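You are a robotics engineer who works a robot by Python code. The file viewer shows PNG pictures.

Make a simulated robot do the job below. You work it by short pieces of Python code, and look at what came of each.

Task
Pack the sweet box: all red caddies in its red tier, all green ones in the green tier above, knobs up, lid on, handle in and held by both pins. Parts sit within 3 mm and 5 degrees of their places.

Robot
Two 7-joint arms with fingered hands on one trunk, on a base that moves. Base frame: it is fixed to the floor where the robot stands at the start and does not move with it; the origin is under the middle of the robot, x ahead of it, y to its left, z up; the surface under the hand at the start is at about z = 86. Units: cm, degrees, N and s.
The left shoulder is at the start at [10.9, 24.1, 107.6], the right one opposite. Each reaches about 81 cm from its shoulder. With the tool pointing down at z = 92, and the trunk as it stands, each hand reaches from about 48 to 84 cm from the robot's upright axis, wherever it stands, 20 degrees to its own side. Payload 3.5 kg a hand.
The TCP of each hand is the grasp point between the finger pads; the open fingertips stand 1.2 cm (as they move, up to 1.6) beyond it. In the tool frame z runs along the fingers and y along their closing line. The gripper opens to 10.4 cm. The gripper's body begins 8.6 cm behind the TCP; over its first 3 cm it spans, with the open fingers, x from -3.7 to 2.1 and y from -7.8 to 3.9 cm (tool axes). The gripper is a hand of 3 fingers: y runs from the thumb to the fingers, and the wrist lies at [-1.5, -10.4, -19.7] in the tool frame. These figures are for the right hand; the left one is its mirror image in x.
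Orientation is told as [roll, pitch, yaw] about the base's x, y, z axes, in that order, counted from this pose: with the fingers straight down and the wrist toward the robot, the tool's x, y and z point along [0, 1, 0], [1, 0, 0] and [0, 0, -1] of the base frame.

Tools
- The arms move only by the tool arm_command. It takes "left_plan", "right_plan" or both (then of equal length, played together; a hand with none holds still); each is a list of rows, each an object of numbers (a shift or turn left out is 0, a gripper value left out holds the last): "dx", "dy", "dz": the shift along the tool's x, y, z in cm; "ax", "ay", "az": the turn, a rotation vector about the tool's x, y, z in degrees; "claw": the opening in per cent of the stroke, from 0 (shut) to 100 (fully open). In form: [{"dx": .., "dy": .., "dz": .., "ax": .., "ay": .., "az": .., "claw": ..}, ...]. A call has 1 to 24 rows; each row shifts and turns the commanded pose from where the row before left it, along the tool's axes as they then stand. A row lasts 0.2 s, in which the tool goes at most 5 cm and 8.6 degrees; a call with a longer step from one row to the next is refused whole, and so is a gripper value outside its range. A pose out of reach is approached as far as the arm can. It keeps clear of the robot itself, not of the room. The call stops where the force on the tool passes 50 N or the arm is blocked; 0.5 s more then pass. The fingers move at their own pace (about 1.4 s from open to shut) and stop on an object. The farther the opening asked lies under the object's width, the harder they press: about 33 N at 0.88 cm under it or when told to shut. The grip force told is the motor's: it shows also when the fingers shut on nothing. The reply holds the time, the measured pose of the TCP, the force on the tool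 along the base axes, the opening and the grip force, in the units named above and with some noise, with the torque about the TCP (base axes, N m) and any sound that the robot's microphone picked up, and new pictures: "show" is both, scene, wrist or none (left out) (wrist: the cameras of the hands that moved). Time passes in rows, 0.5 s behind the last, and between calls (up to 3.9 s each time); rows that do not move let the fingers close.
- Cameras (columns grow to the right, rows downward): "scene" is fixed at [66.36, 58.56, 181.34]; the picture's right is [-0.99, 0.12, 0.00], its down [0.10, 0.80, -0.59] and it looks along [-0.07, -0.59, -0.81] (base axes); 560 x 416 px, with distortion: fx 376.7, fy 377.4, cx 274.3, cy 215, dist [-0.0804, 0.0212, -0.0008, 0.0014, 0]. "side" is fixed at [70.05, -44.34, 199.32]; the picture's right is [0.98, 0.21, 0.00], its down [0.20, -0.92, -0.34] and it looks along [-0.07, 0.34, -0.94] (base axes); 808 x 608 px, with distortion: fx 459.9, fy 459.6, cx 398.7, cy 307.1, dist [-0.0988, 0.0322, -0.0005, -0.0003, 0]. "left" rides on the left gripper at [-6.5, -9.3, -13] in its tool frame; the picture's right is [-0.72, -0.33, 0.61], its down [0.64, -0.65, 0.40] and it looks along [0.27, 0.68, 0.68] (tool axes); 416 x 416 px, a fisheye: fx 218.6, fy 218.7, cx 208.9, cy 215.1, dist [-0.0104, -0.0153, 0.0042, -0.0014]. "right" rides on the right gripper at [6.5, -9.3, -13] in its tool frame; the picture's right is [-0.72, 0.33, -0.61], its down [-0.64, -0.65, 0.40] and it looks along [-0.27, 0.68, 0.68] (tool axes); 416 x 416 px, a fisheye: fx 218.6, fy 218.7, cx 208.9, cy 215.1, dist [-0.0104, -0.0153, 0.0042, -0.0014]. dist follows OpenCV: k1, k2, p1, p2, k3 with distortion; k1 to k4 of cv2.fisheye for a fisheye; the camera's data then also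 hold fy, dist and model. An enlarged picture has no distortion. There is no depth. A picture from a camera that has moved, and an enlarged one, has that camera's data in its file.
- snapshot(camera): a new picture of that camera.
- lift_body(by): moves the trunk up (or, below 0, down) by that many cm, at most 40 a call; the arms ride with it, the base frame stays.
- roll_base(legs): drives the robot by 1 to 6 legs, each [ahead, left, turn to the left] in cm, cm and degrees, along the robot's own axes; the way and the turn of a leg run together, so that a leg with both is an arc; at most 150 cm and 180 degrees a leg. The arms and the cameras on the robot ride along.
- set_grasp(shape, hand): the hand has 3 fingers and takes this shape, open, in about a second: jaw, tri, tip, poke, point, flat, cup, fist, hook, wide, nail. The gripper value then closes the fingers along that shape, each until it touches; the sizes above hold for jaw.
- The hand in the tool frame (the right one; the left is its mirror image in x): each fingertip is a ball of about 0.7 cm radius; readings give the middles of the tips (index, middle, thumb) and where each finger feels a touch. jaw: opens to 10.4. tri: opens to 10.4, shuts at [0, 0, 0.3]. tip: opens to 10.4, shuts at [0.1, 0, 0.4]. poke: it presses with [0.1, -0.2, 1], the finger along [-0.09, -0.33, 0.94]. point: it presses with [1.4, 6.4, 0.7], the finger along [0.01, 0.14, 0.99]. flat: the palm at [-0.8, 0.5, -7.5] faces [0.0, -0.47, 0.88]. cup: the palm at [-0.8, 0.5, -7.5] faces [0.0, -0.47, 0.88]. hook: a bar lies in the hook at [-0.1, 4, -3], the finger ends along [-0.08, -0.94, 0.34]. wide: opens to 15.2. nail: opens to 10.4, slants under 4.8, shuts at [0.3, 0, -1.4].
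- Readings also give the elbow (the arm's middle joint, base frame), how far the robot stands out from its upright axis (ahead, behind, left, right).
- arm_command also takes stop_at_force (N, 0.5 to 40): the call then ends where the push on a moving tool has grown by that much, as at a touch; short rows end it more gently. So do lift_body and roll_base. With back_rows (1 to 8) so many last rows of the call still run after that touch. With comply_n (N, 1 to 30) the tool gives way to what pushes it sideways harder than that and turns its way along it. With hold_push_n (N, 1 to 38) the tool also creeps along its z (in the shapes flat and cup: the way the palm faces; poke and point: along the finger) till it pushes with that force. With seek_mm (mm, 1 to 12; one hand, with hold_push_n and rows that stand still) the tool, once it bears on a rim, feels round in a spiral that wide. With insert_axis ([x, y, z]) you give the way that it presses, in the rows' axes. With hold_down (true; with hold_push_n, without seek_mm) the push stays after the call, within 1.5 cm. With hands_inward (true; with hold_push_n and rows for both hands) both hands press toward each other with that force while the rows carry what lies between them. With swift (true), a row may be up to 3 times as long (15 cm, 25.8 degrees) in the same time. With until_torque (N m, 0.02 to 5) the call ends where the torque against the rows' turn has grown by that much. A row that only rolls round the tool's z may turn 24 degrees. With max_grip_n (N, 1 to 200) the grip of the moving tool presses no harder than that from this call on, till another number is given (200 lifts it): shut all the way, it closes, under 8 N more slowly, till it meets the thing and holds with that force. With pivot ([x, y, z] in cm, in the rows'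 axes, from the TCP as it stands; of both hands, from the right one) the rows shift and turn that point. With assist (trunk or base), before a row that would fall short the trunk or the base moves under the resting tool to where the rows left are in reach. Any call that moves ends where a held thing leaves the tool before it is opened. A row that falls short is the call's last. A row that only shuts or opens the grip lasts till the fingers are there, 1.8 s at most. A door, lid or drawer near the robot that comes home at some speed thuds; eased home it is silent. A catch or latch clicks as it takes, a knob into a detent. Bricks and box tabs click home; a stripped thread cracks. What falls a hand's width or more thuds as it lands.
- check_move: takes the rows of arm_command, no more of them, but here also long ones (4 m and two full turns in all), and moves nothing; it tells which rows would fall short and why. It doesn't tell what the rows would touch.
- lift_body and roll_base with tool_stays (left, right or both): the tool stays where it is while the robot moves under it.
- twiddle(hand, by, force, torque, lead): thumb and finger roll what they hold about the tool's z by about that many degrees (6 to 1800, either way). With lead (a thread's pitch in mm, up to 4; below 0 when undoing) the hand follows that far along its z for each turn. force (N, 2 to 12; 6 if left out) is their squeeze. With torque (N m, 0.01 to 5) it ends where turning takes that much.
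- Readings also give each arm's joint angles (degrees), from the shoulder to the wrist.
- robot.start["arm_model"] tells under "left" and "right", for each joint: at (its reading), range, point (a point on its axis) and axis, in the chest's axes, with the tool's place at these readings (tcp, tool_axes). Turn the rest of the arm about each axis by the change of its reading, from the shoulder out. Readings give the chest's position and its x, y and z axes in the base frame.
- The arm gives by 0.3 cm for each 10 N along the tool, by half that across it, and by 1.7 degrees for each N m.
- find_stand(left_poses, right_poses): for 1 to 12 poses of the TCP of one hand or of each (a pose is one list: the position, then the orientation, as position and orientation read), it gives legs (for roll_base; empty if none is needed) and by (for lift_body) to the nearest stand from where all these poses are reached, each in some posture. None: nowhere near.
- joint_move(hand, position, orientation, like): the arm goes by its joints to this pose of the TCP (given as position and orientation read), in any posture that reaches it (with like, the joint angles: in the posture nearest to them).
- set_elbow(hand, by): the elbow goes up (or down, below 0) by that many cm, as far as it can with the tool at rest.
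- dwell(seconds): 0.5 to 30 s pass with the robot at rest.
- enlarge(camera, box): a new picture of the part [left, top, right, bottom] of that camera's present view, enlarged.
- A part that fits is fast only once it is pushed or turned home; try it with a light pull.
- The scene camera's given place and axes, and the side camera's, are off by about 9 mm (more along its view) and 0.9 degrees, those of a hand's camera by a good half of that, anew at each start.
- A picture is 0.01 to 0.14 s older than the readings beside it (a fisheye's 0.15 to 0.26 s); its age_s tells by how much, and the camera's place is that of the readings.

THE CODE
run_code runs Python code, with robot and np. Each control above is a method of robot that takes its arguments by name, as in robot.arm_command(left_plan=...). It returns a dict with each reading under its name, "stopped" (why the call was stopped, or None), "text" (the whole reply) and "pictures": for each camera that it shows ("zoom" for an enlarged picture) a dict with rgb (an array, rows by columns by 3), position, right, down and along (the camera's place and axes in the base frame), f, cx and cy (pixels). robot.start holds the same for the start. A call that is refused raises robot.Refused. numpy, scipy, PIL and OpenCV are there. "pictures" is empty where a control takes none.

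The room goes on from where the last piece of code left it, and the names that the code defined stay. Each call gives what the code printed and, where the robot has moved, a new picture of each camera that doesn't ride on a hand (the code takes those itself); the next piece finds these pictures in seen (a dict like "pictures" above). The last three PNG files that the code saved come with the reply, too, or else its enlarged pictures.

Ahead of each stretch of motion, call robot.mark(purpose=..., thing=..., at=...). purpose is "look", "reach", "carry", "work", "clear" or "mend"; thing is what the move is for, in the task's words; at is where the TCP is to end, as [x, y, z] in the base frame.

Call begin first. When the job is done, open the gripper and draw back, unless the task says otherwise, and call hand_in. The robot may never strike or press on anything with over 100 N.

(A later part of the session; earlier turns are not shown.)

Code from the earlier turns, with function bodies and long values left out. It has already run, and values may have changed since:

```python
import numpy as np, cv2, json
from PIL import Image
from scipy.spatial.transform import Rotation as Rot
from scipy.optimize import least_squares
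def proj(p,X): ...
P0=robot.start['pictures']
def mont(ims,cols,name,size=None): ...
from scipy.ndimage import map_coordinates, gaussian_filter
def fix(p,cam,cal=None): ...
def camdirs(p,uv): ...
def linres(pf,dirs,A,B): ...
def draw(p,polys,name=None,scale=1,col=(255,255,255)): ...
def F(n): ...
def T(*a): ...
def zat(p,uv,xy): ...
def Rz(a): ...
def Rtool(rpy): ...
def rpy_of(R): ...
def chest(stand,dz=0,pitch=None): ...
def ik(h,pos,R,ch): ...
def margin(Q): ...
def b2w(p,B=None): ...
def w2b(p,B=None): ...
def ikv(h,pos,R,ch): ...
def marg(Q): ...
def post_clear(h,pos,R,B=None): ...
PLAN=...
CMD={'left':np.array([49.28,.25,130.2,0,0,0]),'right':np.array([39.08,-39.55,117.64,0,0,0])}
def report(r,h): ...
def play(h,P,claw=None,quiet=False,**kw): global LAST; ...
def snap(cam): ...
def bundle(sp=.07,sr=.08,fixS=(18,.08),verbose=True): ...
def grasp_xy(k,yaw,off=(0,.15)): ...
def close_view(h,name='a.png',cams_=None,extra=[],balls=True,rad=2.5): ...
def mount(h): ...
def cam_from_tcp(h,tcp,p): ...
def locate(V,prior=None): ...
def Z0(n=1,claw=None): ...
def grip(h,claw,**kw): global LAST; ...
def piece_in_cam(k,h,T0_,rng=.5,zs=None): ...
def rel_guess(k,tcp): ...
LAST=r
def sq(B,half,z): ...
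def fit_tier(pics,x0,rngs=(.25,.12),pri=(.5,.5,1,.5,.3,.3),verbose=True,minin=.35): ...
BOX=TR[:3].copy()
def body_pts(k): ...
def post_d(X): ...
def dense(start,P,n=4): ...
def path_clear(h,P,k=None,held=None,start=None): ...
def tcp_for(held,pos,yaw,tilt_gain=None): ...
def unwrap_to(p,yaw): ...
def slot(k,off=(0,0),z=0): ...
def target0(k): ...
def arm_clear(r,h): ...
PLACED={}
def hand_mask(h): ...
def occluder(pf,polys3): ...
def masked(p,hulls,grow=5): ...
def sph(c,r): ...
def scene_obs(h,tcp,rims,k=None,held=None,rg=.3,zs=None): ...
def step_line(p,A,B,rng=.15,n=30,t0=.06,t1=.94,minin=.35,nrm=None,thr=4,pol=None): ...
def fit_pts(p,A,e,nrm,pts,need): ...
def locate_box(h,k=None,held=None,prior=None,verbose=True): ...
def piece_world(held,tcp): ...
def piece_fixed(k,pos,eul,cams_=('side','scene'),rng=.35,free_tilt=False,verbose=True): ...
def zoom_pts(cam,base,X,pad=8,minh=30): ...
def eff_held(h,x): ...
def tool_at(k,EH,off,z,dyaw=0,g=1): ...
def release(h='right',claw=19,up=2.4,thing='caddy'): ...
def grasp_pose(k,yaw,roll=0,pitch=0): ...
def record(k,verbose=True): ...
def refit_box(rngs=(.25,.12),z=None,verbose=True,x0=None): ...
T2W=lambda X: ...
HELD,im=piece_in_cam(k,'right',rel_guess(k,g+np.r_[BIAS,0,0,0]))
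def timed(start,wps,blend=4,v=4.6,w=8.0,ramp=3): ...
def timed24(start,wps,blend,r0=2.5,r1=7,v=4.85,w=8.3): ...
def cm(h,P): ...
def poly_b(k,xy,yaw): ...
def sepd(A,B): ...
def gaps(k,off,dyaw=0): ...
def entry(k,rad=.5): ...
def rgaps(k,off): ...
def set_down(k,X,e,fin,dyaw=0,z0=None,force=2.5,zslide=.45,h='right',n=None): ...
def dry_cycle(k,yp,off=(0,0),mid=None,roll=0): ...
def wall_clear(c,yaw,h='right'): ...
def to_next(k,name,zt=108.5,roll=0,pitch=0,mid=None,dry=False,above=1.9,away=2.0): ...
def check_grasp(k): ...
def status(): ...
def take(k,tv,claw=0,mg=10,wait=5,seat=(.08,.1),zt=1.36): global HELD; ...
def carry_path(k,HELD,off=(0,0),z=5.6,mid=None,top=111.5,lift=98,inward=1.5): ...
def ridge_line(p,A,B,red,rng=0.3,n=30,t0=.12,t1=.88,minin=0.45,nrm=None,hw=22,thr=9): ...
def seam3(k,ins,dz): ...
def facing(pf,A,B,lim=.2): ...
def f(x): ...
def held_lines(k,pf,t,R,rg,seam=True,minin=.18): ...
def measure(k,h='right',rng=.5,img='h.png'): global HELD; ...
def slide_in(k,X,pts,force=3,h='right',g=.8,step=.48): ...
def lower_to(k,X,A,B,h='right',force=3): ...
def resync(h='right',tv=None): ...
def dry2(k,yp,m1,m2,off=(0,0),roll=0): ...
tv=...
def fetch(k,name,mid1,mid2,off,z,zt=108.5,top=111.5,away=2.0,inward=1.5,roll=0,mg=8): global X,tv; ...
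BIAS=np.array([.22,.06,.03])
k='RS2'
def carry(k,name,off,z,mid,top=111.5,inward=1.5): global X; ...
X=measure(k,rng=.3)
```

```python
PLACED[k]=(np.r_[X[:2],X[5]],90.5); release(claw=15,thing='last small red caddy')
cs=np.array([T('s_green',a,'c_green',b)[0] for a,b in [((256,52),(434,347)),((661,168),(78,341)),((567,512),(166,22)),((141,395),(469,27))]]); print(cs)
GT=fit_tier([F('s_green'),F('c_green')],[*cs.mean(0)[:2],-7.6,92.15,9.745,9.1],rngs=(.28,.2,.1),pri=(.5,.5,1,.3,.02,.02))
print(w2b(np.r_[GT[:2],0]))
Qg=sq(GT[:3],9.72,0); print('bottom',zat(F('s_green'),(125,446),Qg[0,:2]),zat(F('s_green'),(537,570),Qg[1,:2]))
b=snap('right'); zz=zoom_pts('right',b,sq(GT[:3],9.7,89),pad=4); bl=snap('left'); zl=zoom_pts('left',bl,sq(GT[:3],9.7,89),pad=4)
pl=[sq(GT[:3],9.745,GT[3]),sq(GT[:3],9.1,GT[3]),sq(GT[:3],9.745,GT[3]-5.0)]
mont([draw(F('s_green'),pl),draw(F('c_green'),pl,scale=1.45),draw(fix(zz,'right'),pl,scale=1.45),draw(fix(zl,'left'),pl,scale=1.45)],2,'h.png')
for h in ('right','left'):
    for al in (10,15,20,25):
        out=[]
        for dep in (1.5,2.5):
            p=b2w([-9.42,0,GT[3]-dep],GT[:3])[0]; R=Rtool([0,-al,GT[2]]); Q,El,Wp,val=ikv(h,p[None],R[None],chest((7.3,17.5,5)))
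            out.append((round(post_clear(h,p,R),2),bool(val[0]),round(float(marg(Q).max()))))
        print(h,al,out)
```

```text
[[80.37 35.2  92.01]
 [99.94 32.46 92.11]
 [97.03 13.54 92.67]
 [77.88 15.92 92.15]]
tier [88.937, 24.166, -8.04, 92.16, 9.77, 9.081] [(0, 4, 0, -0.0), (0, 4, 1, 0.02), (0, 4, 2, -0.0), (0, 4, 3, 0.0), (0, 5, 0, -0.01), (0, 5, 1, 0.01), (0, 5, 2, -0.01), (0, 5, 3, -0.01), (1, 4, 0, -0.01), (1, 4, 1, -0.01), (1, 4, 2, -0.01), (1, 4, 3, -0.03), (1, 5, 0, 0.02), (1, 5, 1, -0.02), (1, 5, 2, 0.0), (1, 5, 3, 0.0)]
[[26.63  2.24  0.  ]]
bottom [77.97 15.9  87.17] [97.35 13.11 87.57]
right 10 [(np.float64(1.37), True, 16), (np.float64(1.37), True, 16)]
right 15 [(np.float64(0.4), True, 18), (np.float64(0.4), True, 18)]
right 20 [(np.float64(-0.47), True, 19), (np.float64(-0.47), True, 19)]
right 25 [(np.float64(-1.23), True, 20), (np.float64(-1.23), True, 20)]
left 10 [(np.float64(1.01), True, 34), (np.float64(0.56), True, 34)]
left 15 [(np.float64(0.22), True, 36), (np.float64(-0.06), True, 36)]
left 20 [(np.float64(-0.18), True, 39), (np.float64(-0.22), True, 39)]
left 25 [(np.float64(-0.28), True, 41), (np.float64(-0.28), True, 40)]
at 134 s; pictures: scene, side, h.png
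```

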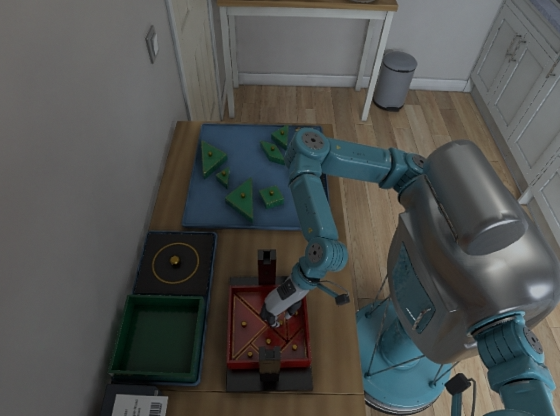

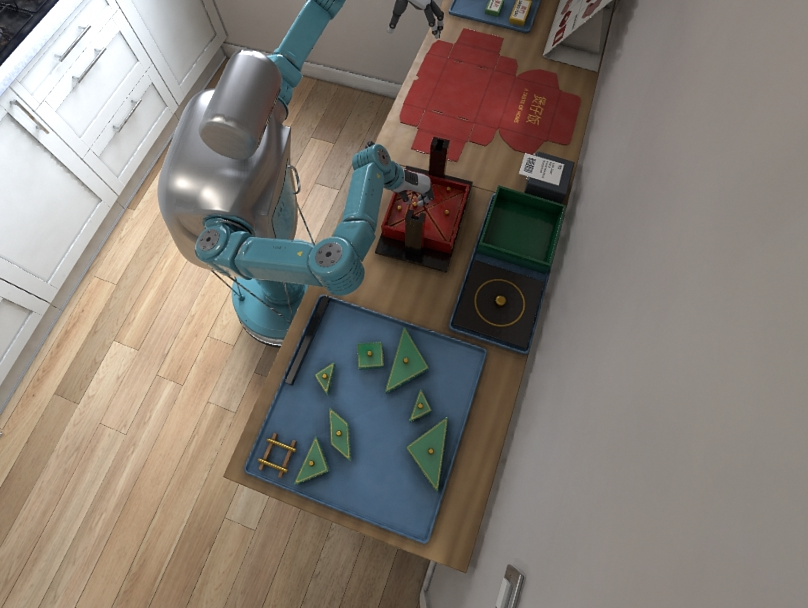

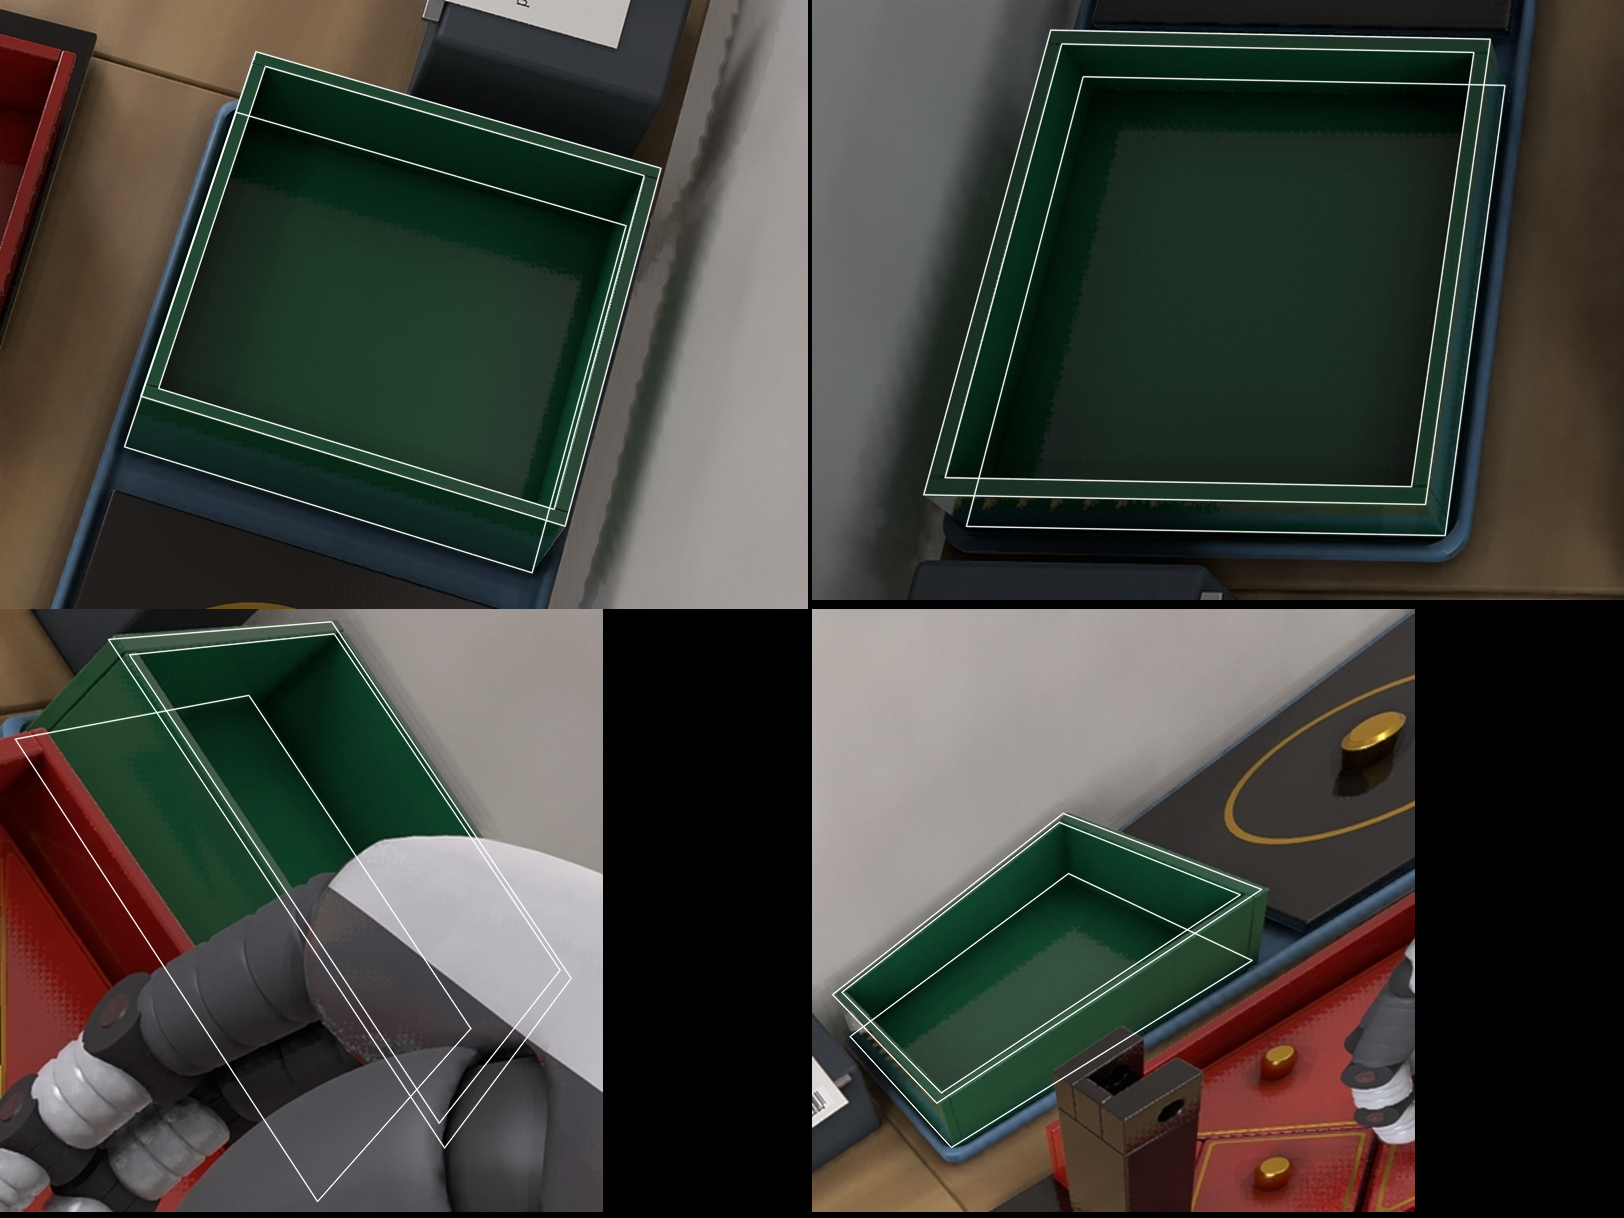

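```python
AL=10
gw=b2w([-9.42,0,GT[3]-2.3],GT[:3])[0]-[.15,.07,.15]; gT=np.r_[gw,0,-AL,GT[2]]; c=CMD['right']
pre=gT+[-.1,0,4.4,0,0,0]
P=timed(c,[[c[0]+1,c[1]-.3,99,*c[3:]],[74,24.3,99.5,0,-AL,-6],pre],blend=[3,4],v=4,ramp=(2.5,4)); print(len(P),path_clear('right',P),cm('right',P))
def fore_clear(r,h='right',dz=0):
    W,E=arm_clear(r,h); L=np.linspace(W,E,30)+[0,0,dz]; return round(post_d(L).min()-4.2,2)
robot.mark(purpose='reach',thing='green tier',at=[float(v) for v in gT[:3]])
r=play('right',P,claw=[None,None]+[32]*(len(P)-2)); print(arm_clear(r,'right'),fore_clear(r),fore_clear(r,dz=-4.4))
status(); close_view('right',name='h.png',balls=False,rad=7)
```

```text
10 (np.float64(0.78), None) every row is in reach
right t 136.7 stop None | pos [79.2, 25.56, 94.19] [-0.3, -10.1, -7.6] err [-0.16  0.15  0.08 -0.3  -0.1   0.44] 
   F [0.2, -0.2, -0.6] T [-0.04, -0.01, -0.03] open 2.98 grip 0.1 elbow [48.56, 3.71, 110.78] q [112.0, -7.4, -95.7, 46.6, 55.5, -73.2, 72.9]
    {"right joints allow a turn about the tool's z of": [20.0, -70.0]}
(array([ 65.39,  25.98, 111.78]), array([ 48.56,   3.71, 110.78])) 2.39 -1.48
box moved [ 0.01 -0.    0.09]
  placed RL2 off [-0.12  0.09] z 90.5 dyaw -0.42 edges 6
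  placed RL1 off [-0.05 -0.12] z 90.48 dyaw -0.06 edges 3
  placed RS1 off [-0.09 -0.  ] z 90.5 dyaw -0.42 edges 4
  placed RQ off [0.06 0.09] z 90.49 dyaw -0.53 edges 7
  placed RM off [-0.1   0.14] z 90.46 dyaw -0.07 edges 2
  placed RP off [-0.11 -0.08] z 90.33 dyaw 0.06 edges 4
  placed RS2 off [-0.08 -0.04] z 90.49 dyaw -0.27 edges 5
at 137 s; pictures: scene, side, h.png
```

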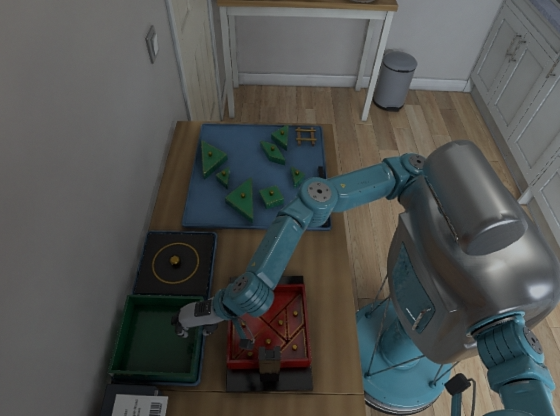

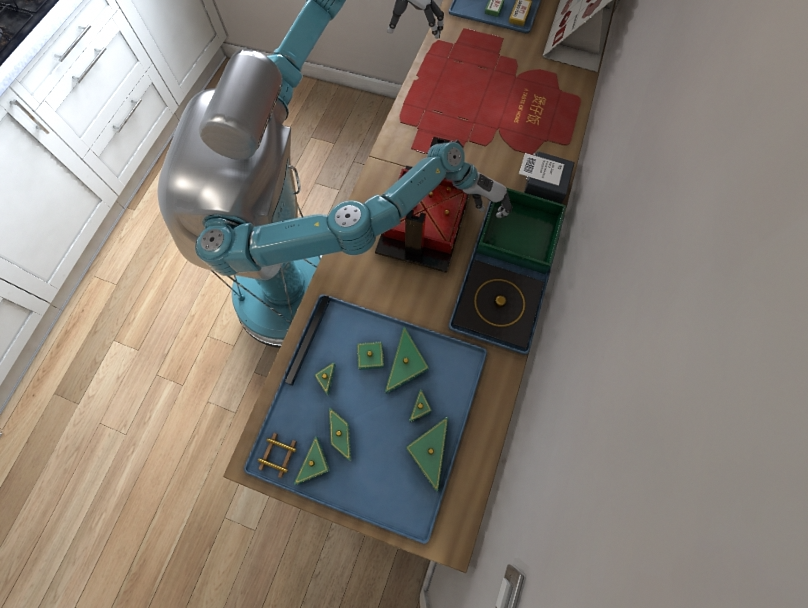

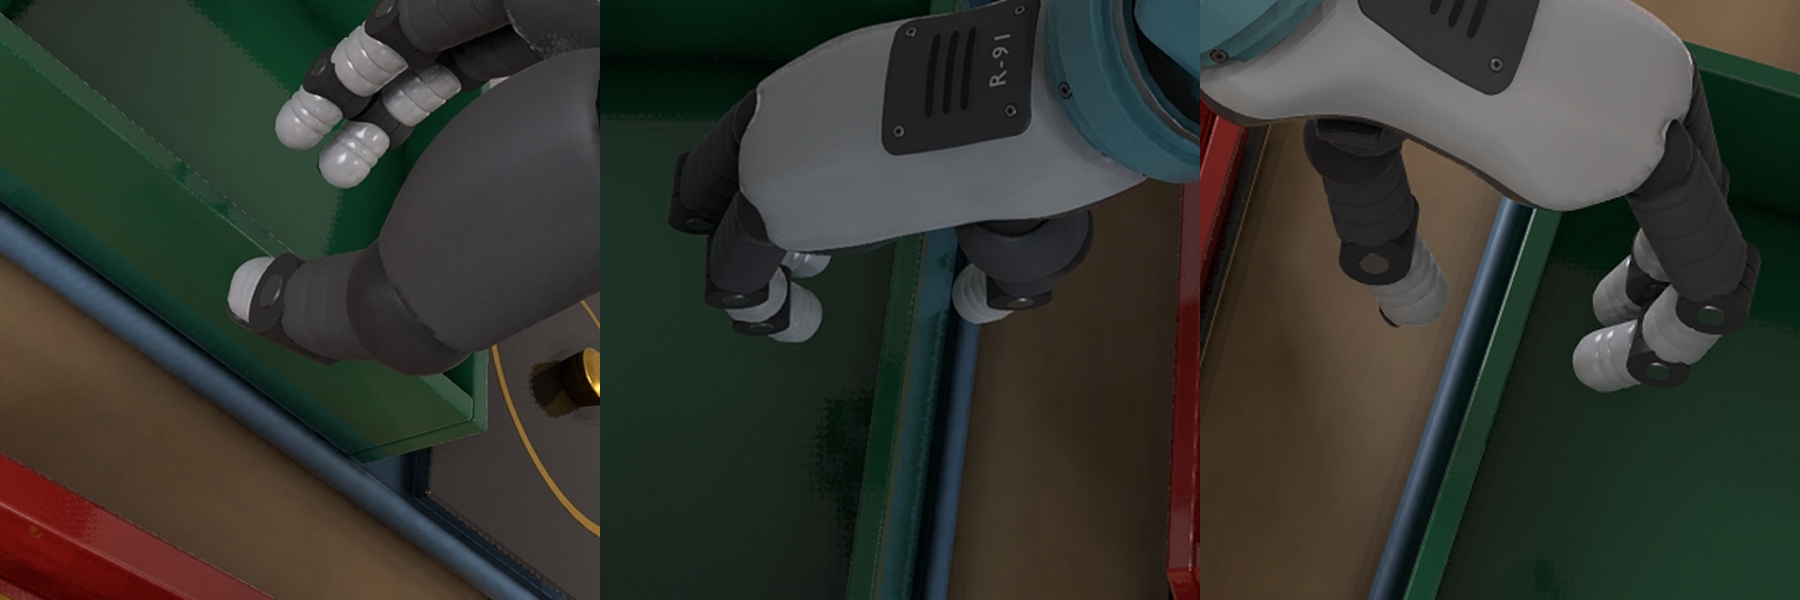

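```python
chn=(np.array(LAST['chest position']),np.array(LAST['chest axes']).T)
Q,El,Wp=ik('right',gT[:3],Rtool(gT[3:]),chn); ok=(margin(Q)>1)&(Q[:,5]<0)&(Q[:,2]<0)&(Q[:,0]>50)
for q,e in zip(Q[ok],El[ok]): print(q.round(),e.round(1),round(post_d(np.linspace(Wp,e,30)).min()-4.2,2))
```

```text
[ 125.  -18. -146.   47.  101.  -49.   82.] [ 46.    7.7 115.5] 2.81
[ 124.  -17. -142.   47.   96.  -51.   83.] [ 46.4   7.1 115.1] 2.53
[ 123.  -15. -137.   47.   91.  -53.   83.] [ 46.8   6.6 114.7] 2.24
[ 121.  -14. -133.   47.   87.  -55.   83.] [ 47.1   6.1 114.2] 1.94
[ 120.  -12. -129.   47.   82.  -57.   83.] [ 47.4   5.6 113.7] 1.63
[ 118.  -11. -124.   47.   78.  -59.   82.] [ 47.7   5.2 113.1] 1.32
[ 117.  -10. -120.   47.   74.  -61.   82.] [ 48.    4.8 112.5] 0.98
[ 115.   -9. -116.   47.   69.  -63.   81.] [ 48.2   4.4 111.8] 0.63
[ 113.   -9. -111.   47.   65.  -65.   80.] [ 48.4   4.2 111.1] 0.28
[ 111.   -8. -107.   47.   61.  -67.   79.] [ 48.5   3.9 110.4] -0.06
[ 110.   -8. -103.   47.   57.  -69.   78.] [ 48.7   3.7 109.7] -0.41
[108.  -7. -98.  47.  53. -70.  77.] [ 48.8   3.6 108.9] -0.74
[106.  -7. -94.  47.  49. -72.  75.] [ 48.8   3.5 108.1] -1.06
[104.  -7. -90.  47.  45. -73.  74.] [ 48.8   3.5 107.4] -1.36
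[102.  -7. -85.  47.  41. -75.  72.] [ 48.8   3.5 106.6] -1.62
[100.  -7. -81.  47.  36. -76.  71.] [ 48.7   3.6 105.8] -1.85
[ 98.  -8. -76.  47.  32. -77.  69.] [ 48.6   3.8 105.1] -2.02
[ 96.  -8. -72.  47.  28. -78.  67.] [ 48.5   4.  104.3] -2.11
[ 94.  -9. -68.  47.  24. -79.  65.] [ 48.3   4.2 103.6] -2.11
[ 93. -10. -63.  47.  20. -80.  63.] [ 48.1   4.5 102.9] -2.01
[ 91. -11. -59.  47.  15. -80.  61.] [ 47.8   4.9 102.3] -1.84
[ 89. -12. -55.  47.  11. -81.  59.] [ 47.6   5.3 101.7] -1.63
[ 88. -13. -50.  47.   7. -81.  57.] [ 47.3   5.7 101.1] -1.39
[ 86. -14. -46.  47.   3. -81.  55.] [ 46.9   6.2 100.6] -1.13
[ 85. -15. -42.  47.  -1. -81.  53.] [ 46.6   6.7 100.1] -0.85
[ 84. -17. -38.  47.  -6. -81.  51.] [46.2  7.2 99.7] -0.54
[ 83. -18. -33.  47. -10. -81.  49.] [45.8  7.8 99.4] -0.23
[ 81. -20. -29.  47. -14. -81.  47.] [45.4  8.4 99.1] 0.09
[ 81. -22. -25.  47. -18. -80.  45.] [45.   9.  98.8] 0.42
at 137 s; pictures: none, as the robot has not moved
```

```python
r=robot.set_elbow(hand='right',by=6); LAST=r; report(r,'right'); print(fore_clear(r),fore_clear(r,dz=-4.4))
tv=locate_box('right',verbose=True,prior=CMD['right']+np.r_[BIAS*.5,0,0,0])
print(w2b(tv[:3],GT[:3]))
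```

```text
right t 138.3 stop None | pos [79.26, 25.54, 93.98] [-0.2, -10.1, -7.6] err [-0.1   0.13 -0.13 -0.2  -0.1   0.44] 
   F [0.4, 1.1, 0.7] T [-0.01, -0.02, 0.0] open 2.98 grip 0.0 elbow [46.1, 6.28, 116.49] q [126.4, -14.2, -133.2, 46.2, 92.8, -56.4, 78.1]
5.15 1.37
  located [ 79.5   25.62  94.18  -0.29 -10.07  -7.57] minus cmd [ 0.14  0.21  0.07 -0.29 -0.07  0.47] sd [0.02 0.02 0.06 0.17 0.19 0.07] 
   res [('rim', 0, -0.0), ('rim', 1, -0.0), ('rim', 1, 0.01), ('rim', 1, 0.01), ('rim', 1, 0.01), ('RL2', 0, -0.01), ('RL2', 1, -0.0), ('RL2', 2, -0.0), ('RS1', 0, 0.0), ('RS1', 1, 0.0), ('RS1', 2, 0.0)]
[[-9.55  0.12 94.18]]
at 138 s; pictures: scene, side, 1077_zoom.png, 1078_zoom.png, 1079_zoom.png
```

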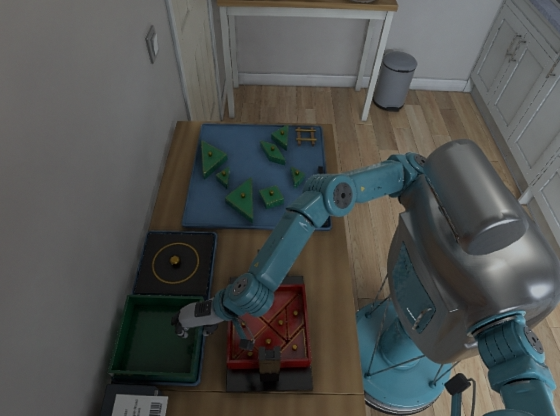

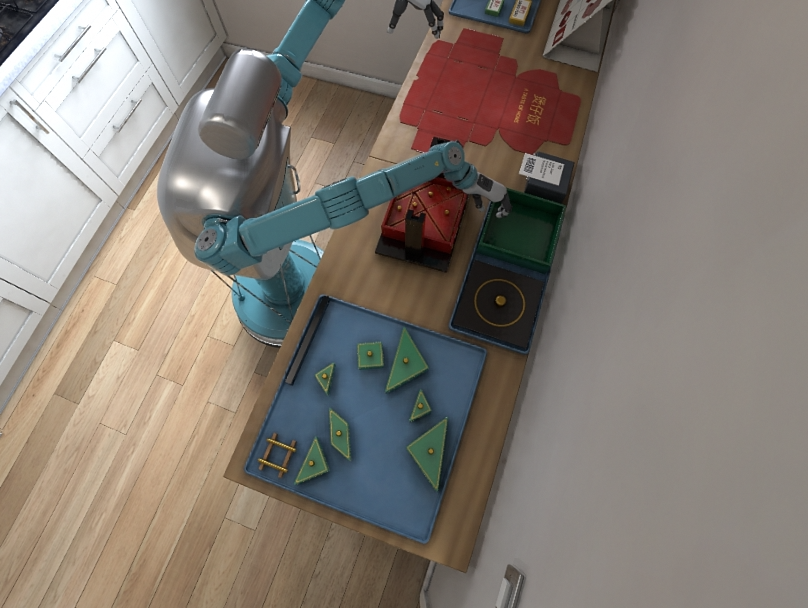

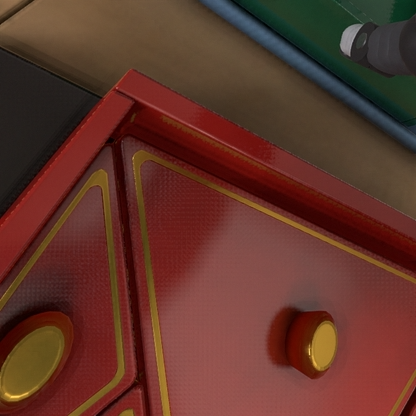

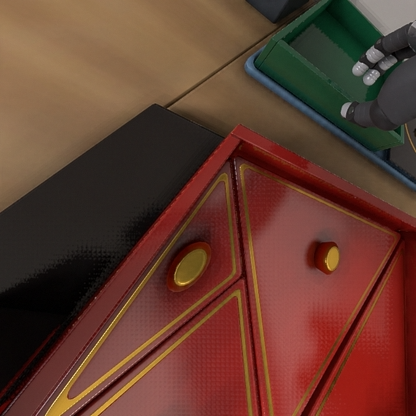

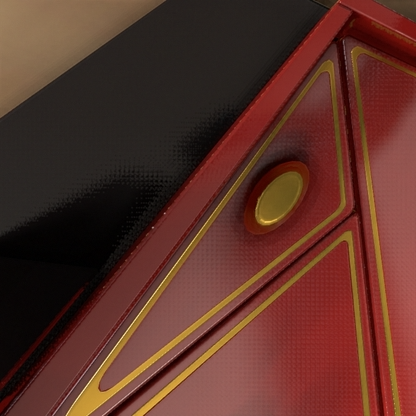

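```python
def E2R(e): return Rot.from_euler('xyz',e,degrees=True).as_matrix()
def rim_local(half,z=0): return np.array([[-half,-half,z],[half,-half,z],[half,half,z],[-half,half,z]],float)
def tier_fit(x0,edges,cams_=('side','scene'),rngs=(.28,.2,.1),search=None,img='h.png',pri=(1,1,1,5,5,5),ext=10.5):
    x0=np.array(x0,float); Wd=lambda x,L:L@E2R(x[3:]).T+x[:3]
    bb=np.r_[Wd(x0,rim_local(ext,2)),Wd(x0,rim_local(ext,-4))]; pics=[fix(zoom_pts(c,P0[c],bb,pad=2),c) for c in cams_]
    if search:
        gm=[]
        for p in pics:
            im=gaussian_filter(p['rgb'].astype(float),(1.5,1.5,0)); g=np.sqrt((np.gradient(im,axis=0)**2+np.gradient(im,axis=1)**2).sum(2)); gm.append(gaussian_filter(np.minimum(g,5),1.5))
        Ls=np.concatenate([np.linspace(A,B,25) for A,B in edges])
        def sc_(x):
            X_=Wd(x,Ls); return sum(map_coordinates(g,proj(p,X_)[:,::-1].T,order=1).mean() for g,p in zip(gm,pics))
        from scipy.optimize import minimize
        cand=sorted(search,key=lambda x:-sc_(x))[:6]
        x0=min([minimize(lambda x:-sc_(x),c_,method='Nelder-Mead',options=dict(initial_simplex=np.vstack([c_,c_+np.diag([.2,.2,.2,1,1,1])]),maxfev=500)) for c_ in cand],key=lambda s:s.fun).x
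    x=x0.copy()
    for rg in rngs:
        ob=[]; R=E2R(x[3:])
        for n,pf in enumerate(pics):
            for j,(A,B) in enumerate(edges):
                e_=B-A; nr=R@np.array([-e_[1],e_[0],0])/np.linalg.norm(e_)
                l=step_line(pf,R@A+x[:3],R@B+x[:3],rg,n=40,minin=.25,nrm=nr)
                if l is not None: ob.append((n,j,camdirs(pf,l)))
        res=lambda y:[linres(pics[n],d,*Wd(y,np.array(edges[j]))) for n,j,d in ob]
        s=least_squares(lambda y:np.concatenate([np.concatenate(res(y))/.025,(y-x0)/pri]),x,loss='cauchy'); x=s.x
    sd=np.sqrt(np.diag(np.linalg.inv(s.jac.T@s.jac)))
    print('  fit: box',w2b(x[:3])[0],'roll,pitch,dyaw',x[3:]-[0,0,BOX[2]],'sd',sd,'n',len(ob),'med res',np.median(np.abs(np.concatenate(res(x)))).round(3))
    ims=[draw(pf,[Wd(x,np.array(e_)) for e_ in edges],scale=620/pf['rgb'].shape[0]) for pf in pics]; Image.fromarray(np.hstack([i[:620] for i in ims])).save(img)
    return x
TE=[(L[i],L[(i+1)%4]) for L in (rim_local(9.76),rim_local(9.09)) for i in range(4)]
c=CMD['right'].copy(); g=c+[.03,-.12,-4.35,0,0,-.3]
P=np.vstack([timed(c,[g],v=1.5,ramp=1.5)]+[g]*7); n=len(P)
r=play('right',P,claw=[None]*(n-7)+[0]*7,max_grip_n=200); print(r['right_fingertips'],fore_clear(r))
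XT=tier_fit([*GT[:2],GT[3],0,0,GT[2]],TE); print(XT-[*GT[:2],GT[3],0,0,GT[2]]); close_view('right',name='a.png',balls=False,rad=4)
```

```text
right t 141.7 stop None | pos [79.21, 25.3, 89.84] [-0.2, -10.1, -8.2] err [-0.18  0.01  0.08 -0.2  -0.1   0.14] 
   F [-1.5, 0.1, -0.3] T [0.05, -0.03, -0.09] open 0.0 grip 33.5 elbow [47.61, 5.48, 113.61] q [120.9, -12.2, -128.5, 48.2, 81.9, -57.7, 83.5]
    {'left_mean force': [-0.08, 0.02, 0.05], 'right_mean force': [-0.05, -0.56, 0.23], 'right_touch': [[0.98, 0.14, 0.41], [-0.89, 0.28, 0.3], [-0.09, -0.49, 0.32]], "right joints allow a turn about the tool's z of": [20.0, -70.0]}
[[0.98, 0.56, 0.46], [-0.85, 0.6, 0.31], [-0.05, -0.86, 0.24]] 1.65
  fit: box [26.49  2.22 92.16] roll,pitch,dyaw [ 0.07 -0.08 -2.65] sd [0.01 0.01 0.02 0.13 0.15 0.07] n 16 med res 0.014
[-0.13  0.04 -0.    0.07 -0.08  0.21]
at 142 s; pictures: scene, side, h.png, a.png
```

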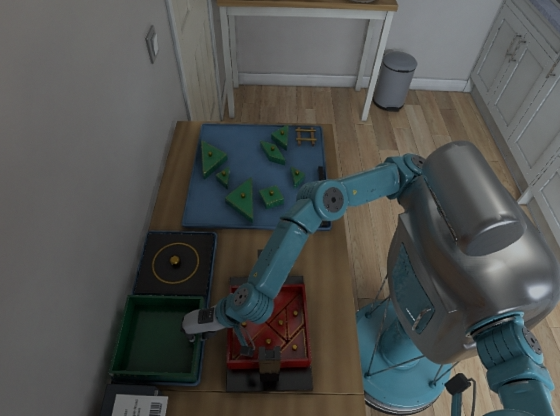

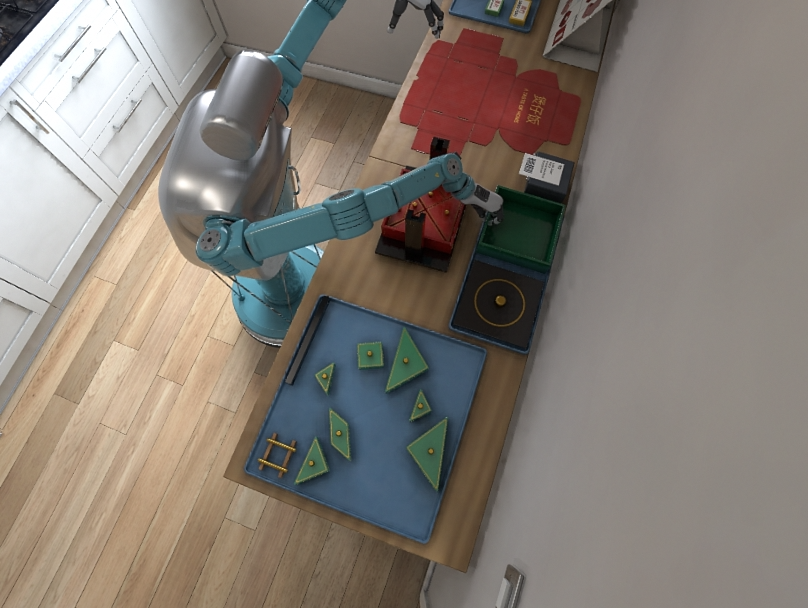

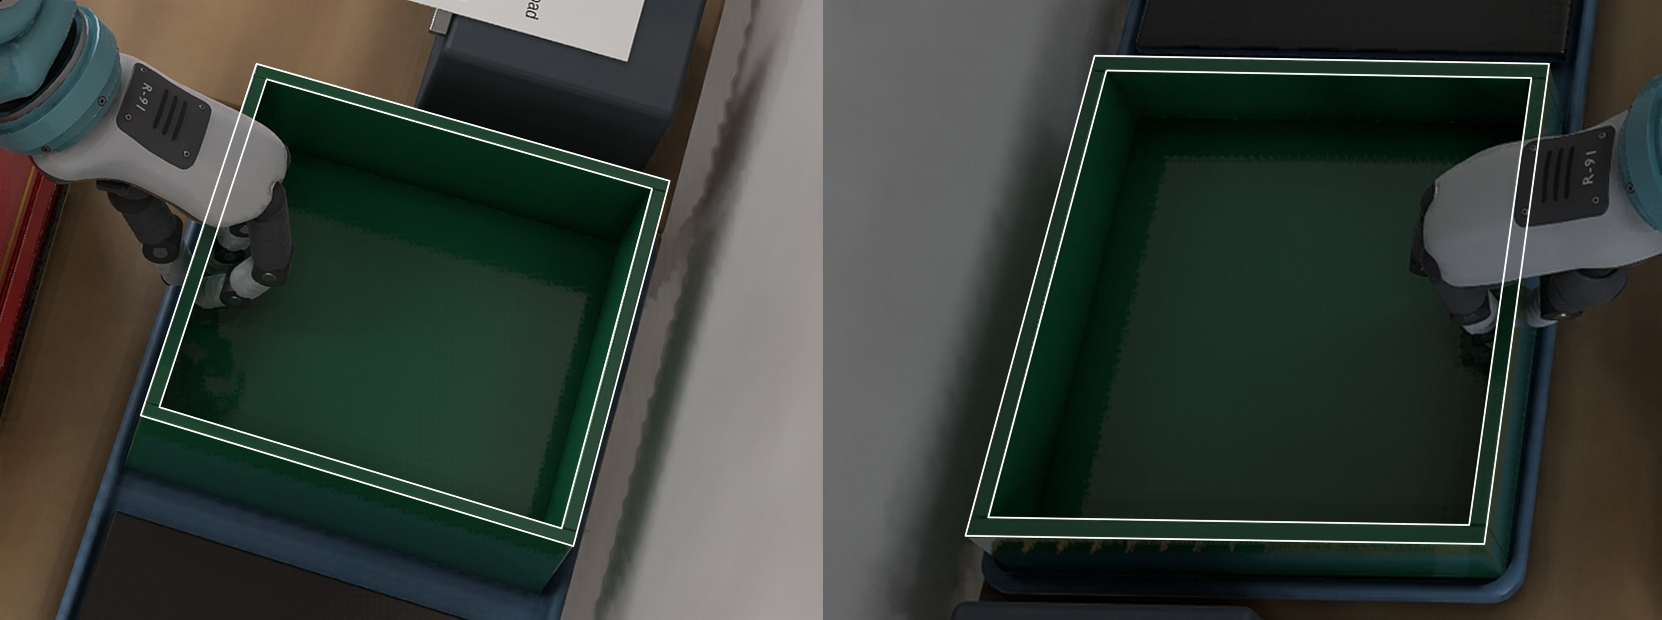

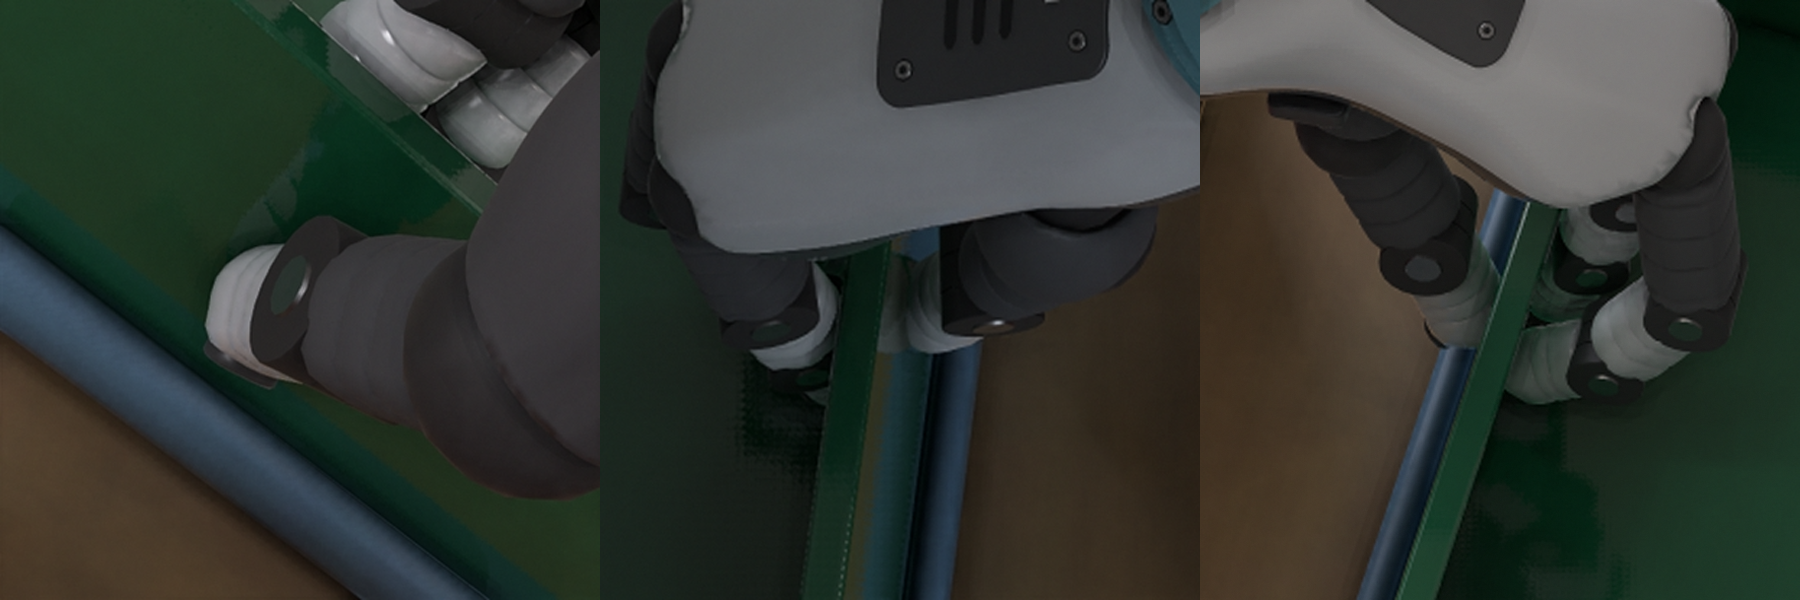

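```python
c=CMD['right'].copy(); g=c+[-.2,-.4,4,0,-3,0]; P=timed(c,[g],v=1.0,ramp=2); print(path_clear('right',P))
robot.mark(purpose='carry',thing='green tier',at=[float(v) for v in b2w([-9.42,0,95.35])[0]])
def tier_guess(XT0,c0,c1,dp=(0,),dr=(0,),dy=(0,)):
    """tier pose after the tool went from c0 to c1, with extra turns about the pinch"""
    R0,R1=Rtool(c0[3:]),Rtool(c1[3:]); D=R1@R0.T; t=D@(XT0[:3]-c0[:3]); Rr=D@E2R(XT0[3:]); out=[]
    for a in dp:
        for b_ in dr:
            for y_ in dy:
                Ex=Rz(c1[5])@E2R([b_,a,y_])@Rz(-c1[5]); out.append(np.r_[c1[:3]+Ex@t,Rot.from_matrix(Ex@Rr).as_euler('xyz',degrees=True)])
    return out
r=play('right',P); print(r['right_fingertips'])
S_=tier_guess(XT,c,g,np.arange(-3,19,1),(-3,0,3),(-4,-2,0,2,4)); XT1=tier_fit(tier_guess(XT,c,g,(6,))[0],TE,search=S_); cT=CMD['right'].copy()
```

```text
(np.float64(0.58), None)
right t 143.4 stop None | pos [79.05, 24.88, 93.88] [-0.3, -12.9, -8.0] err [-0.14 -0.01  0.12 -0.3   0.1   0.34] 
   F [-0.3, 0.3, -4.1] T [-0.01, 0.3, -0.03] open 0.0 grip 33.6 elbow [47.77, 3.19, 115.02] q [120.7, -7.4, -116.3, 53.2, 69.6, -65.0, 83.6]
    {'right_touch': [[0.72, 0.07, 0.29], [-0.88, 0.4, 0.35], [-0.01, -0.53, 0.29]], "right joints allow a turn about the tool's z of": [20.0, -80.0]}
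[[0.94, 0.48, 0.37], [-0.76, 0.77, 0.33], [-0.18, -0.85, 0.24]]
  fit: box [26.55  3.21 95.16] roll,pitch,dyaw [0.18 5.99 6.74] sd [0.01 0.01 0.02 0.14 0.14 0.08] n 16 med res 0.018
at 143 s; pictures: scene, side, h.png
```

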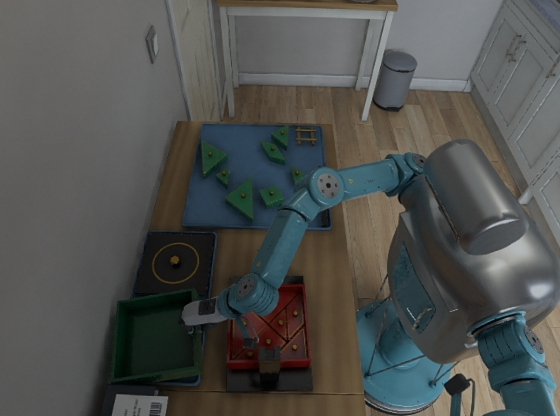

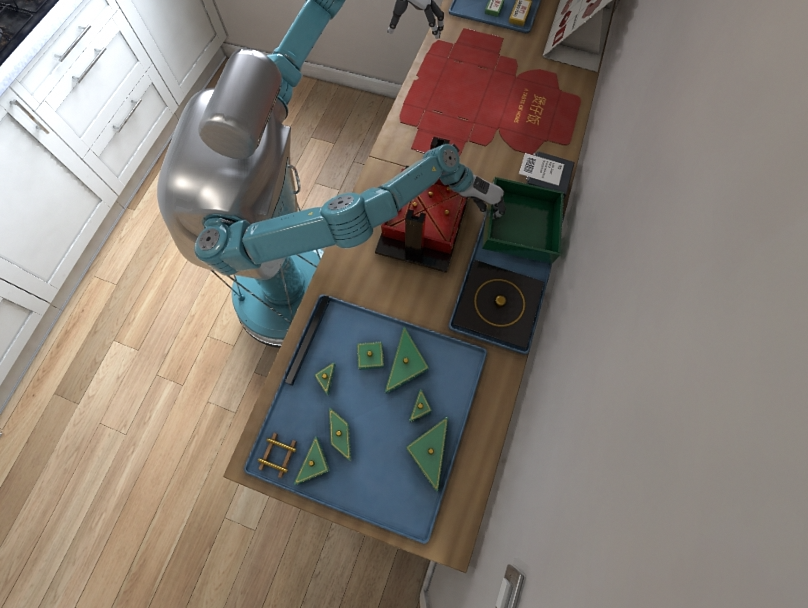

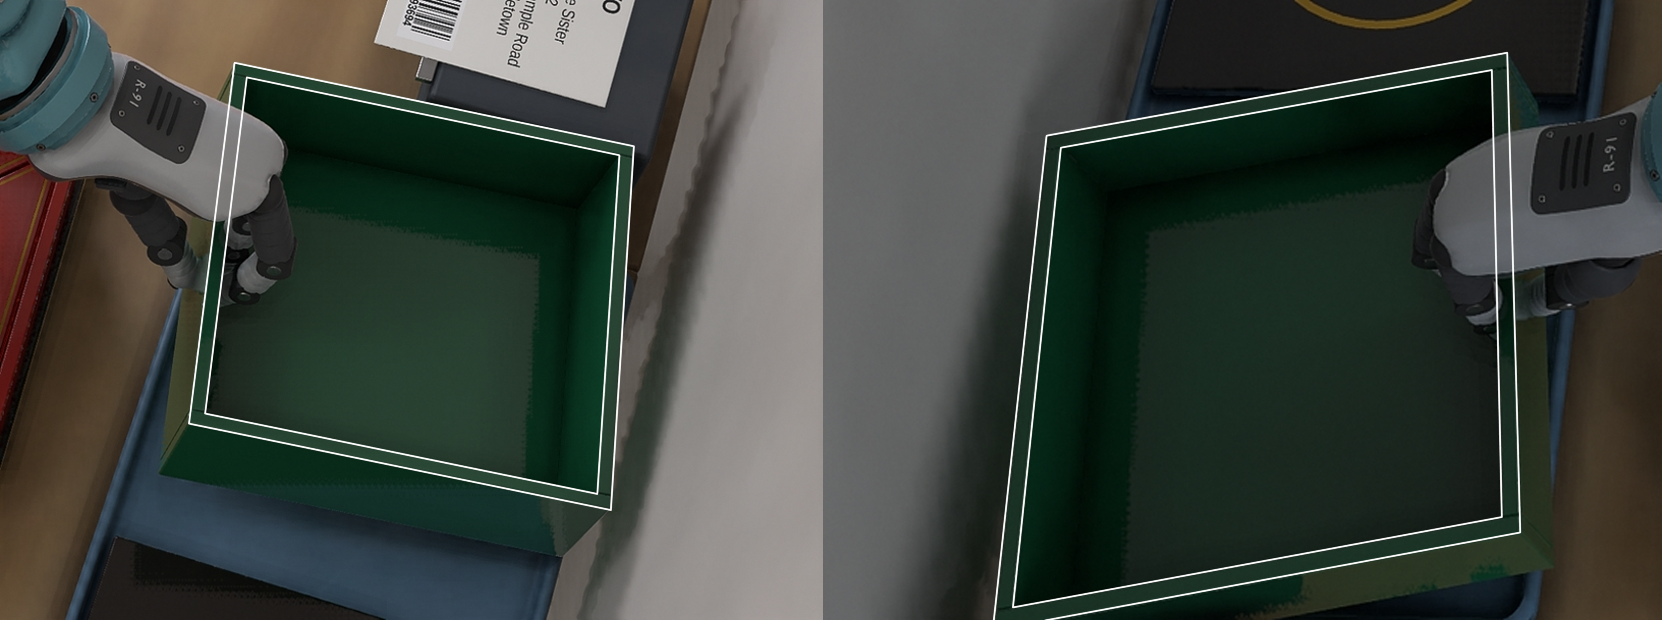

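```python
TB=np.concatenate([np.linspace(L[i],L[(i+1)%4],20) for L in (rim_local(9.75),rim_local(9.75,-5)) for i in range(4)])
def tool_for(x,cmd,posb,dyaw=0,pitch=0,g=1.):
    R=Rtool(cmd[3:]); eh=(R.T@(x[:3]-cmd[:3]),R.T@E2R(x[3:]))
    Rn=E2R([x[3]*(1-g),x[4]*(1-g)+pitch,BOX[2]+dyaw])@eh[1].T; p=np.r_[b2w(posb)[0]-Rn@eh[0],rpy_of(Rn)]
    return unwrap_to(p,cmd[5]),eh
def body_clear(P,eh,pts=TB):
    return round(min(post_d((pts@eh[1].T+eh[0])@Rtool(p[3:]).T+p[:3]).min() for p in dense(CMD['right'],P)),2)
c=CMD['right'].copy()
A,eh=tool_for(XT1,c,[24.5,1.2,99.3],dyaw=1); B,_=tool_for(XT1,c,[14.5,0,100.3]); print(A,B)
P=timed(c,[A,B],blend=3,v=1.6,w=2.5,ramp=2.5); print(len(P),path_clear('right',P),body_clear(P,eh),cm('right',P))
print([round(post_clear('right',p[:3],Rtool(p[3:])),1) for p in P])
```

```text
[ 77.19  24.04  96.89   0.9  -18.93 -14.32] [ 67.13  23.91  97.89   0.9  -18.93 -15.32]
12 (np.float64(-0.62), None) 2.57 every row is in reach
[np.float64(0.4), np.float64(0.0), np.float64(-0.4), np.float64(-0.6), np.float64(-0.3), np.float64(-0.1), np.float64(0.1), np.float64(0.4), np.float64(1.3), np.float64(2.4), np.float64(3.3), np.float64(3.7)]
at 143 s; pictures: scene, side
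```

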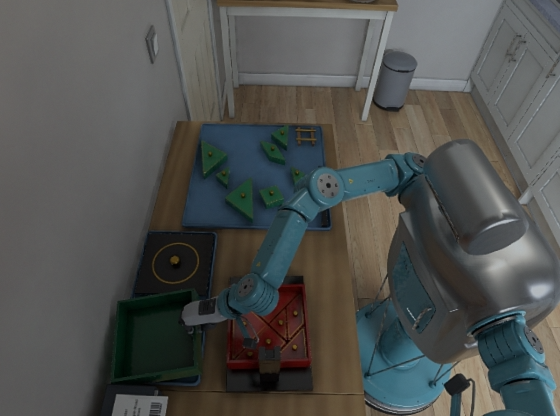

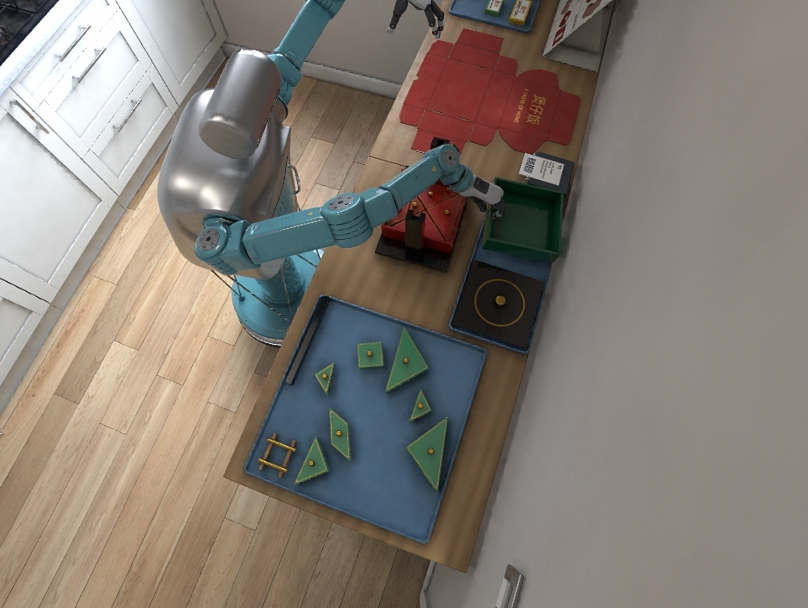

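```python
A,eh=tool_for(XT1,c,[25.6,-.3,98.6],dyaw=3,pitch=2.5); A2,_=tool_for(XT1,c,[19.5,-1.3,100.4],dyaw=.5); B,_=tool_for(XT1,c,[14.5,0,100.3])
P=timed(c,[A,A2,B],blend=3,v=1.6,w=2.5,ramp=2.5); print(len(P),path_clear('right',P),body_clear(P,eh),cm('right',P))
print([float(round(post_clear('right',p[:3],Rtool(p[3:])),1)) for p in P])
if path_clear('right',P)[0]>.4:
    r=play('right',P); print(r['right_fingertips'],fore_clear(r))
    S_=tier_guess(XT1,c,CMD['right'],np.arange(-3,8,1),(-3,0,3),(-6,-4,-2,0,2,4,6)); XT2=tier_fit(tier_guess(XT1,c,CMD['right'])[0],TE,search=S_)
```

```text
12 (np.float64(0.55), None) 2.57 every row is in reach
[0.5, 0.6, 1.0, 1.2, 1.5, 1.7, 1.7, 1.7, 2.0, 2.7, 3.3, 3.7]
right t 146.1 stop None | pos [66.97, 24.01, 97.89] [0.7, -19.0, -14.9] err [-0.16  0.1   0.   -0.2  -0.07  0.42] 
   F [-0.5, -0.4, -3.0] T [0.06, 0.31, 0.0] open 0.0 grip 33.0 elbow [47.65, -0.72, 118.98] q [127.0, 0.6, -105.7, 90.6, 59.5, -92.3, 110.0]
    {'right_touch': [[0.79, 0.04, 0.31], [-1.02, 0.43, 0.3], [-0.06, -0.48, 0.39]], "right joints allow a turn about the tool's z of": [60.0, -160.0]}
[[0.93, 0.45, 0.45], [-0.87, 0.78, 0.37], [-0.18, -0.85, 0.24]] 9.86
  fit: box [ 14.46   0.34 100.04] roll,pitch,dyaw [-0.13  0.77  1.35] sd [0.01 0.01 0.02 0.11 0.14 0.07] n 16 med res 0.012
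at 146 s; pictures: scene, side, h.png
```

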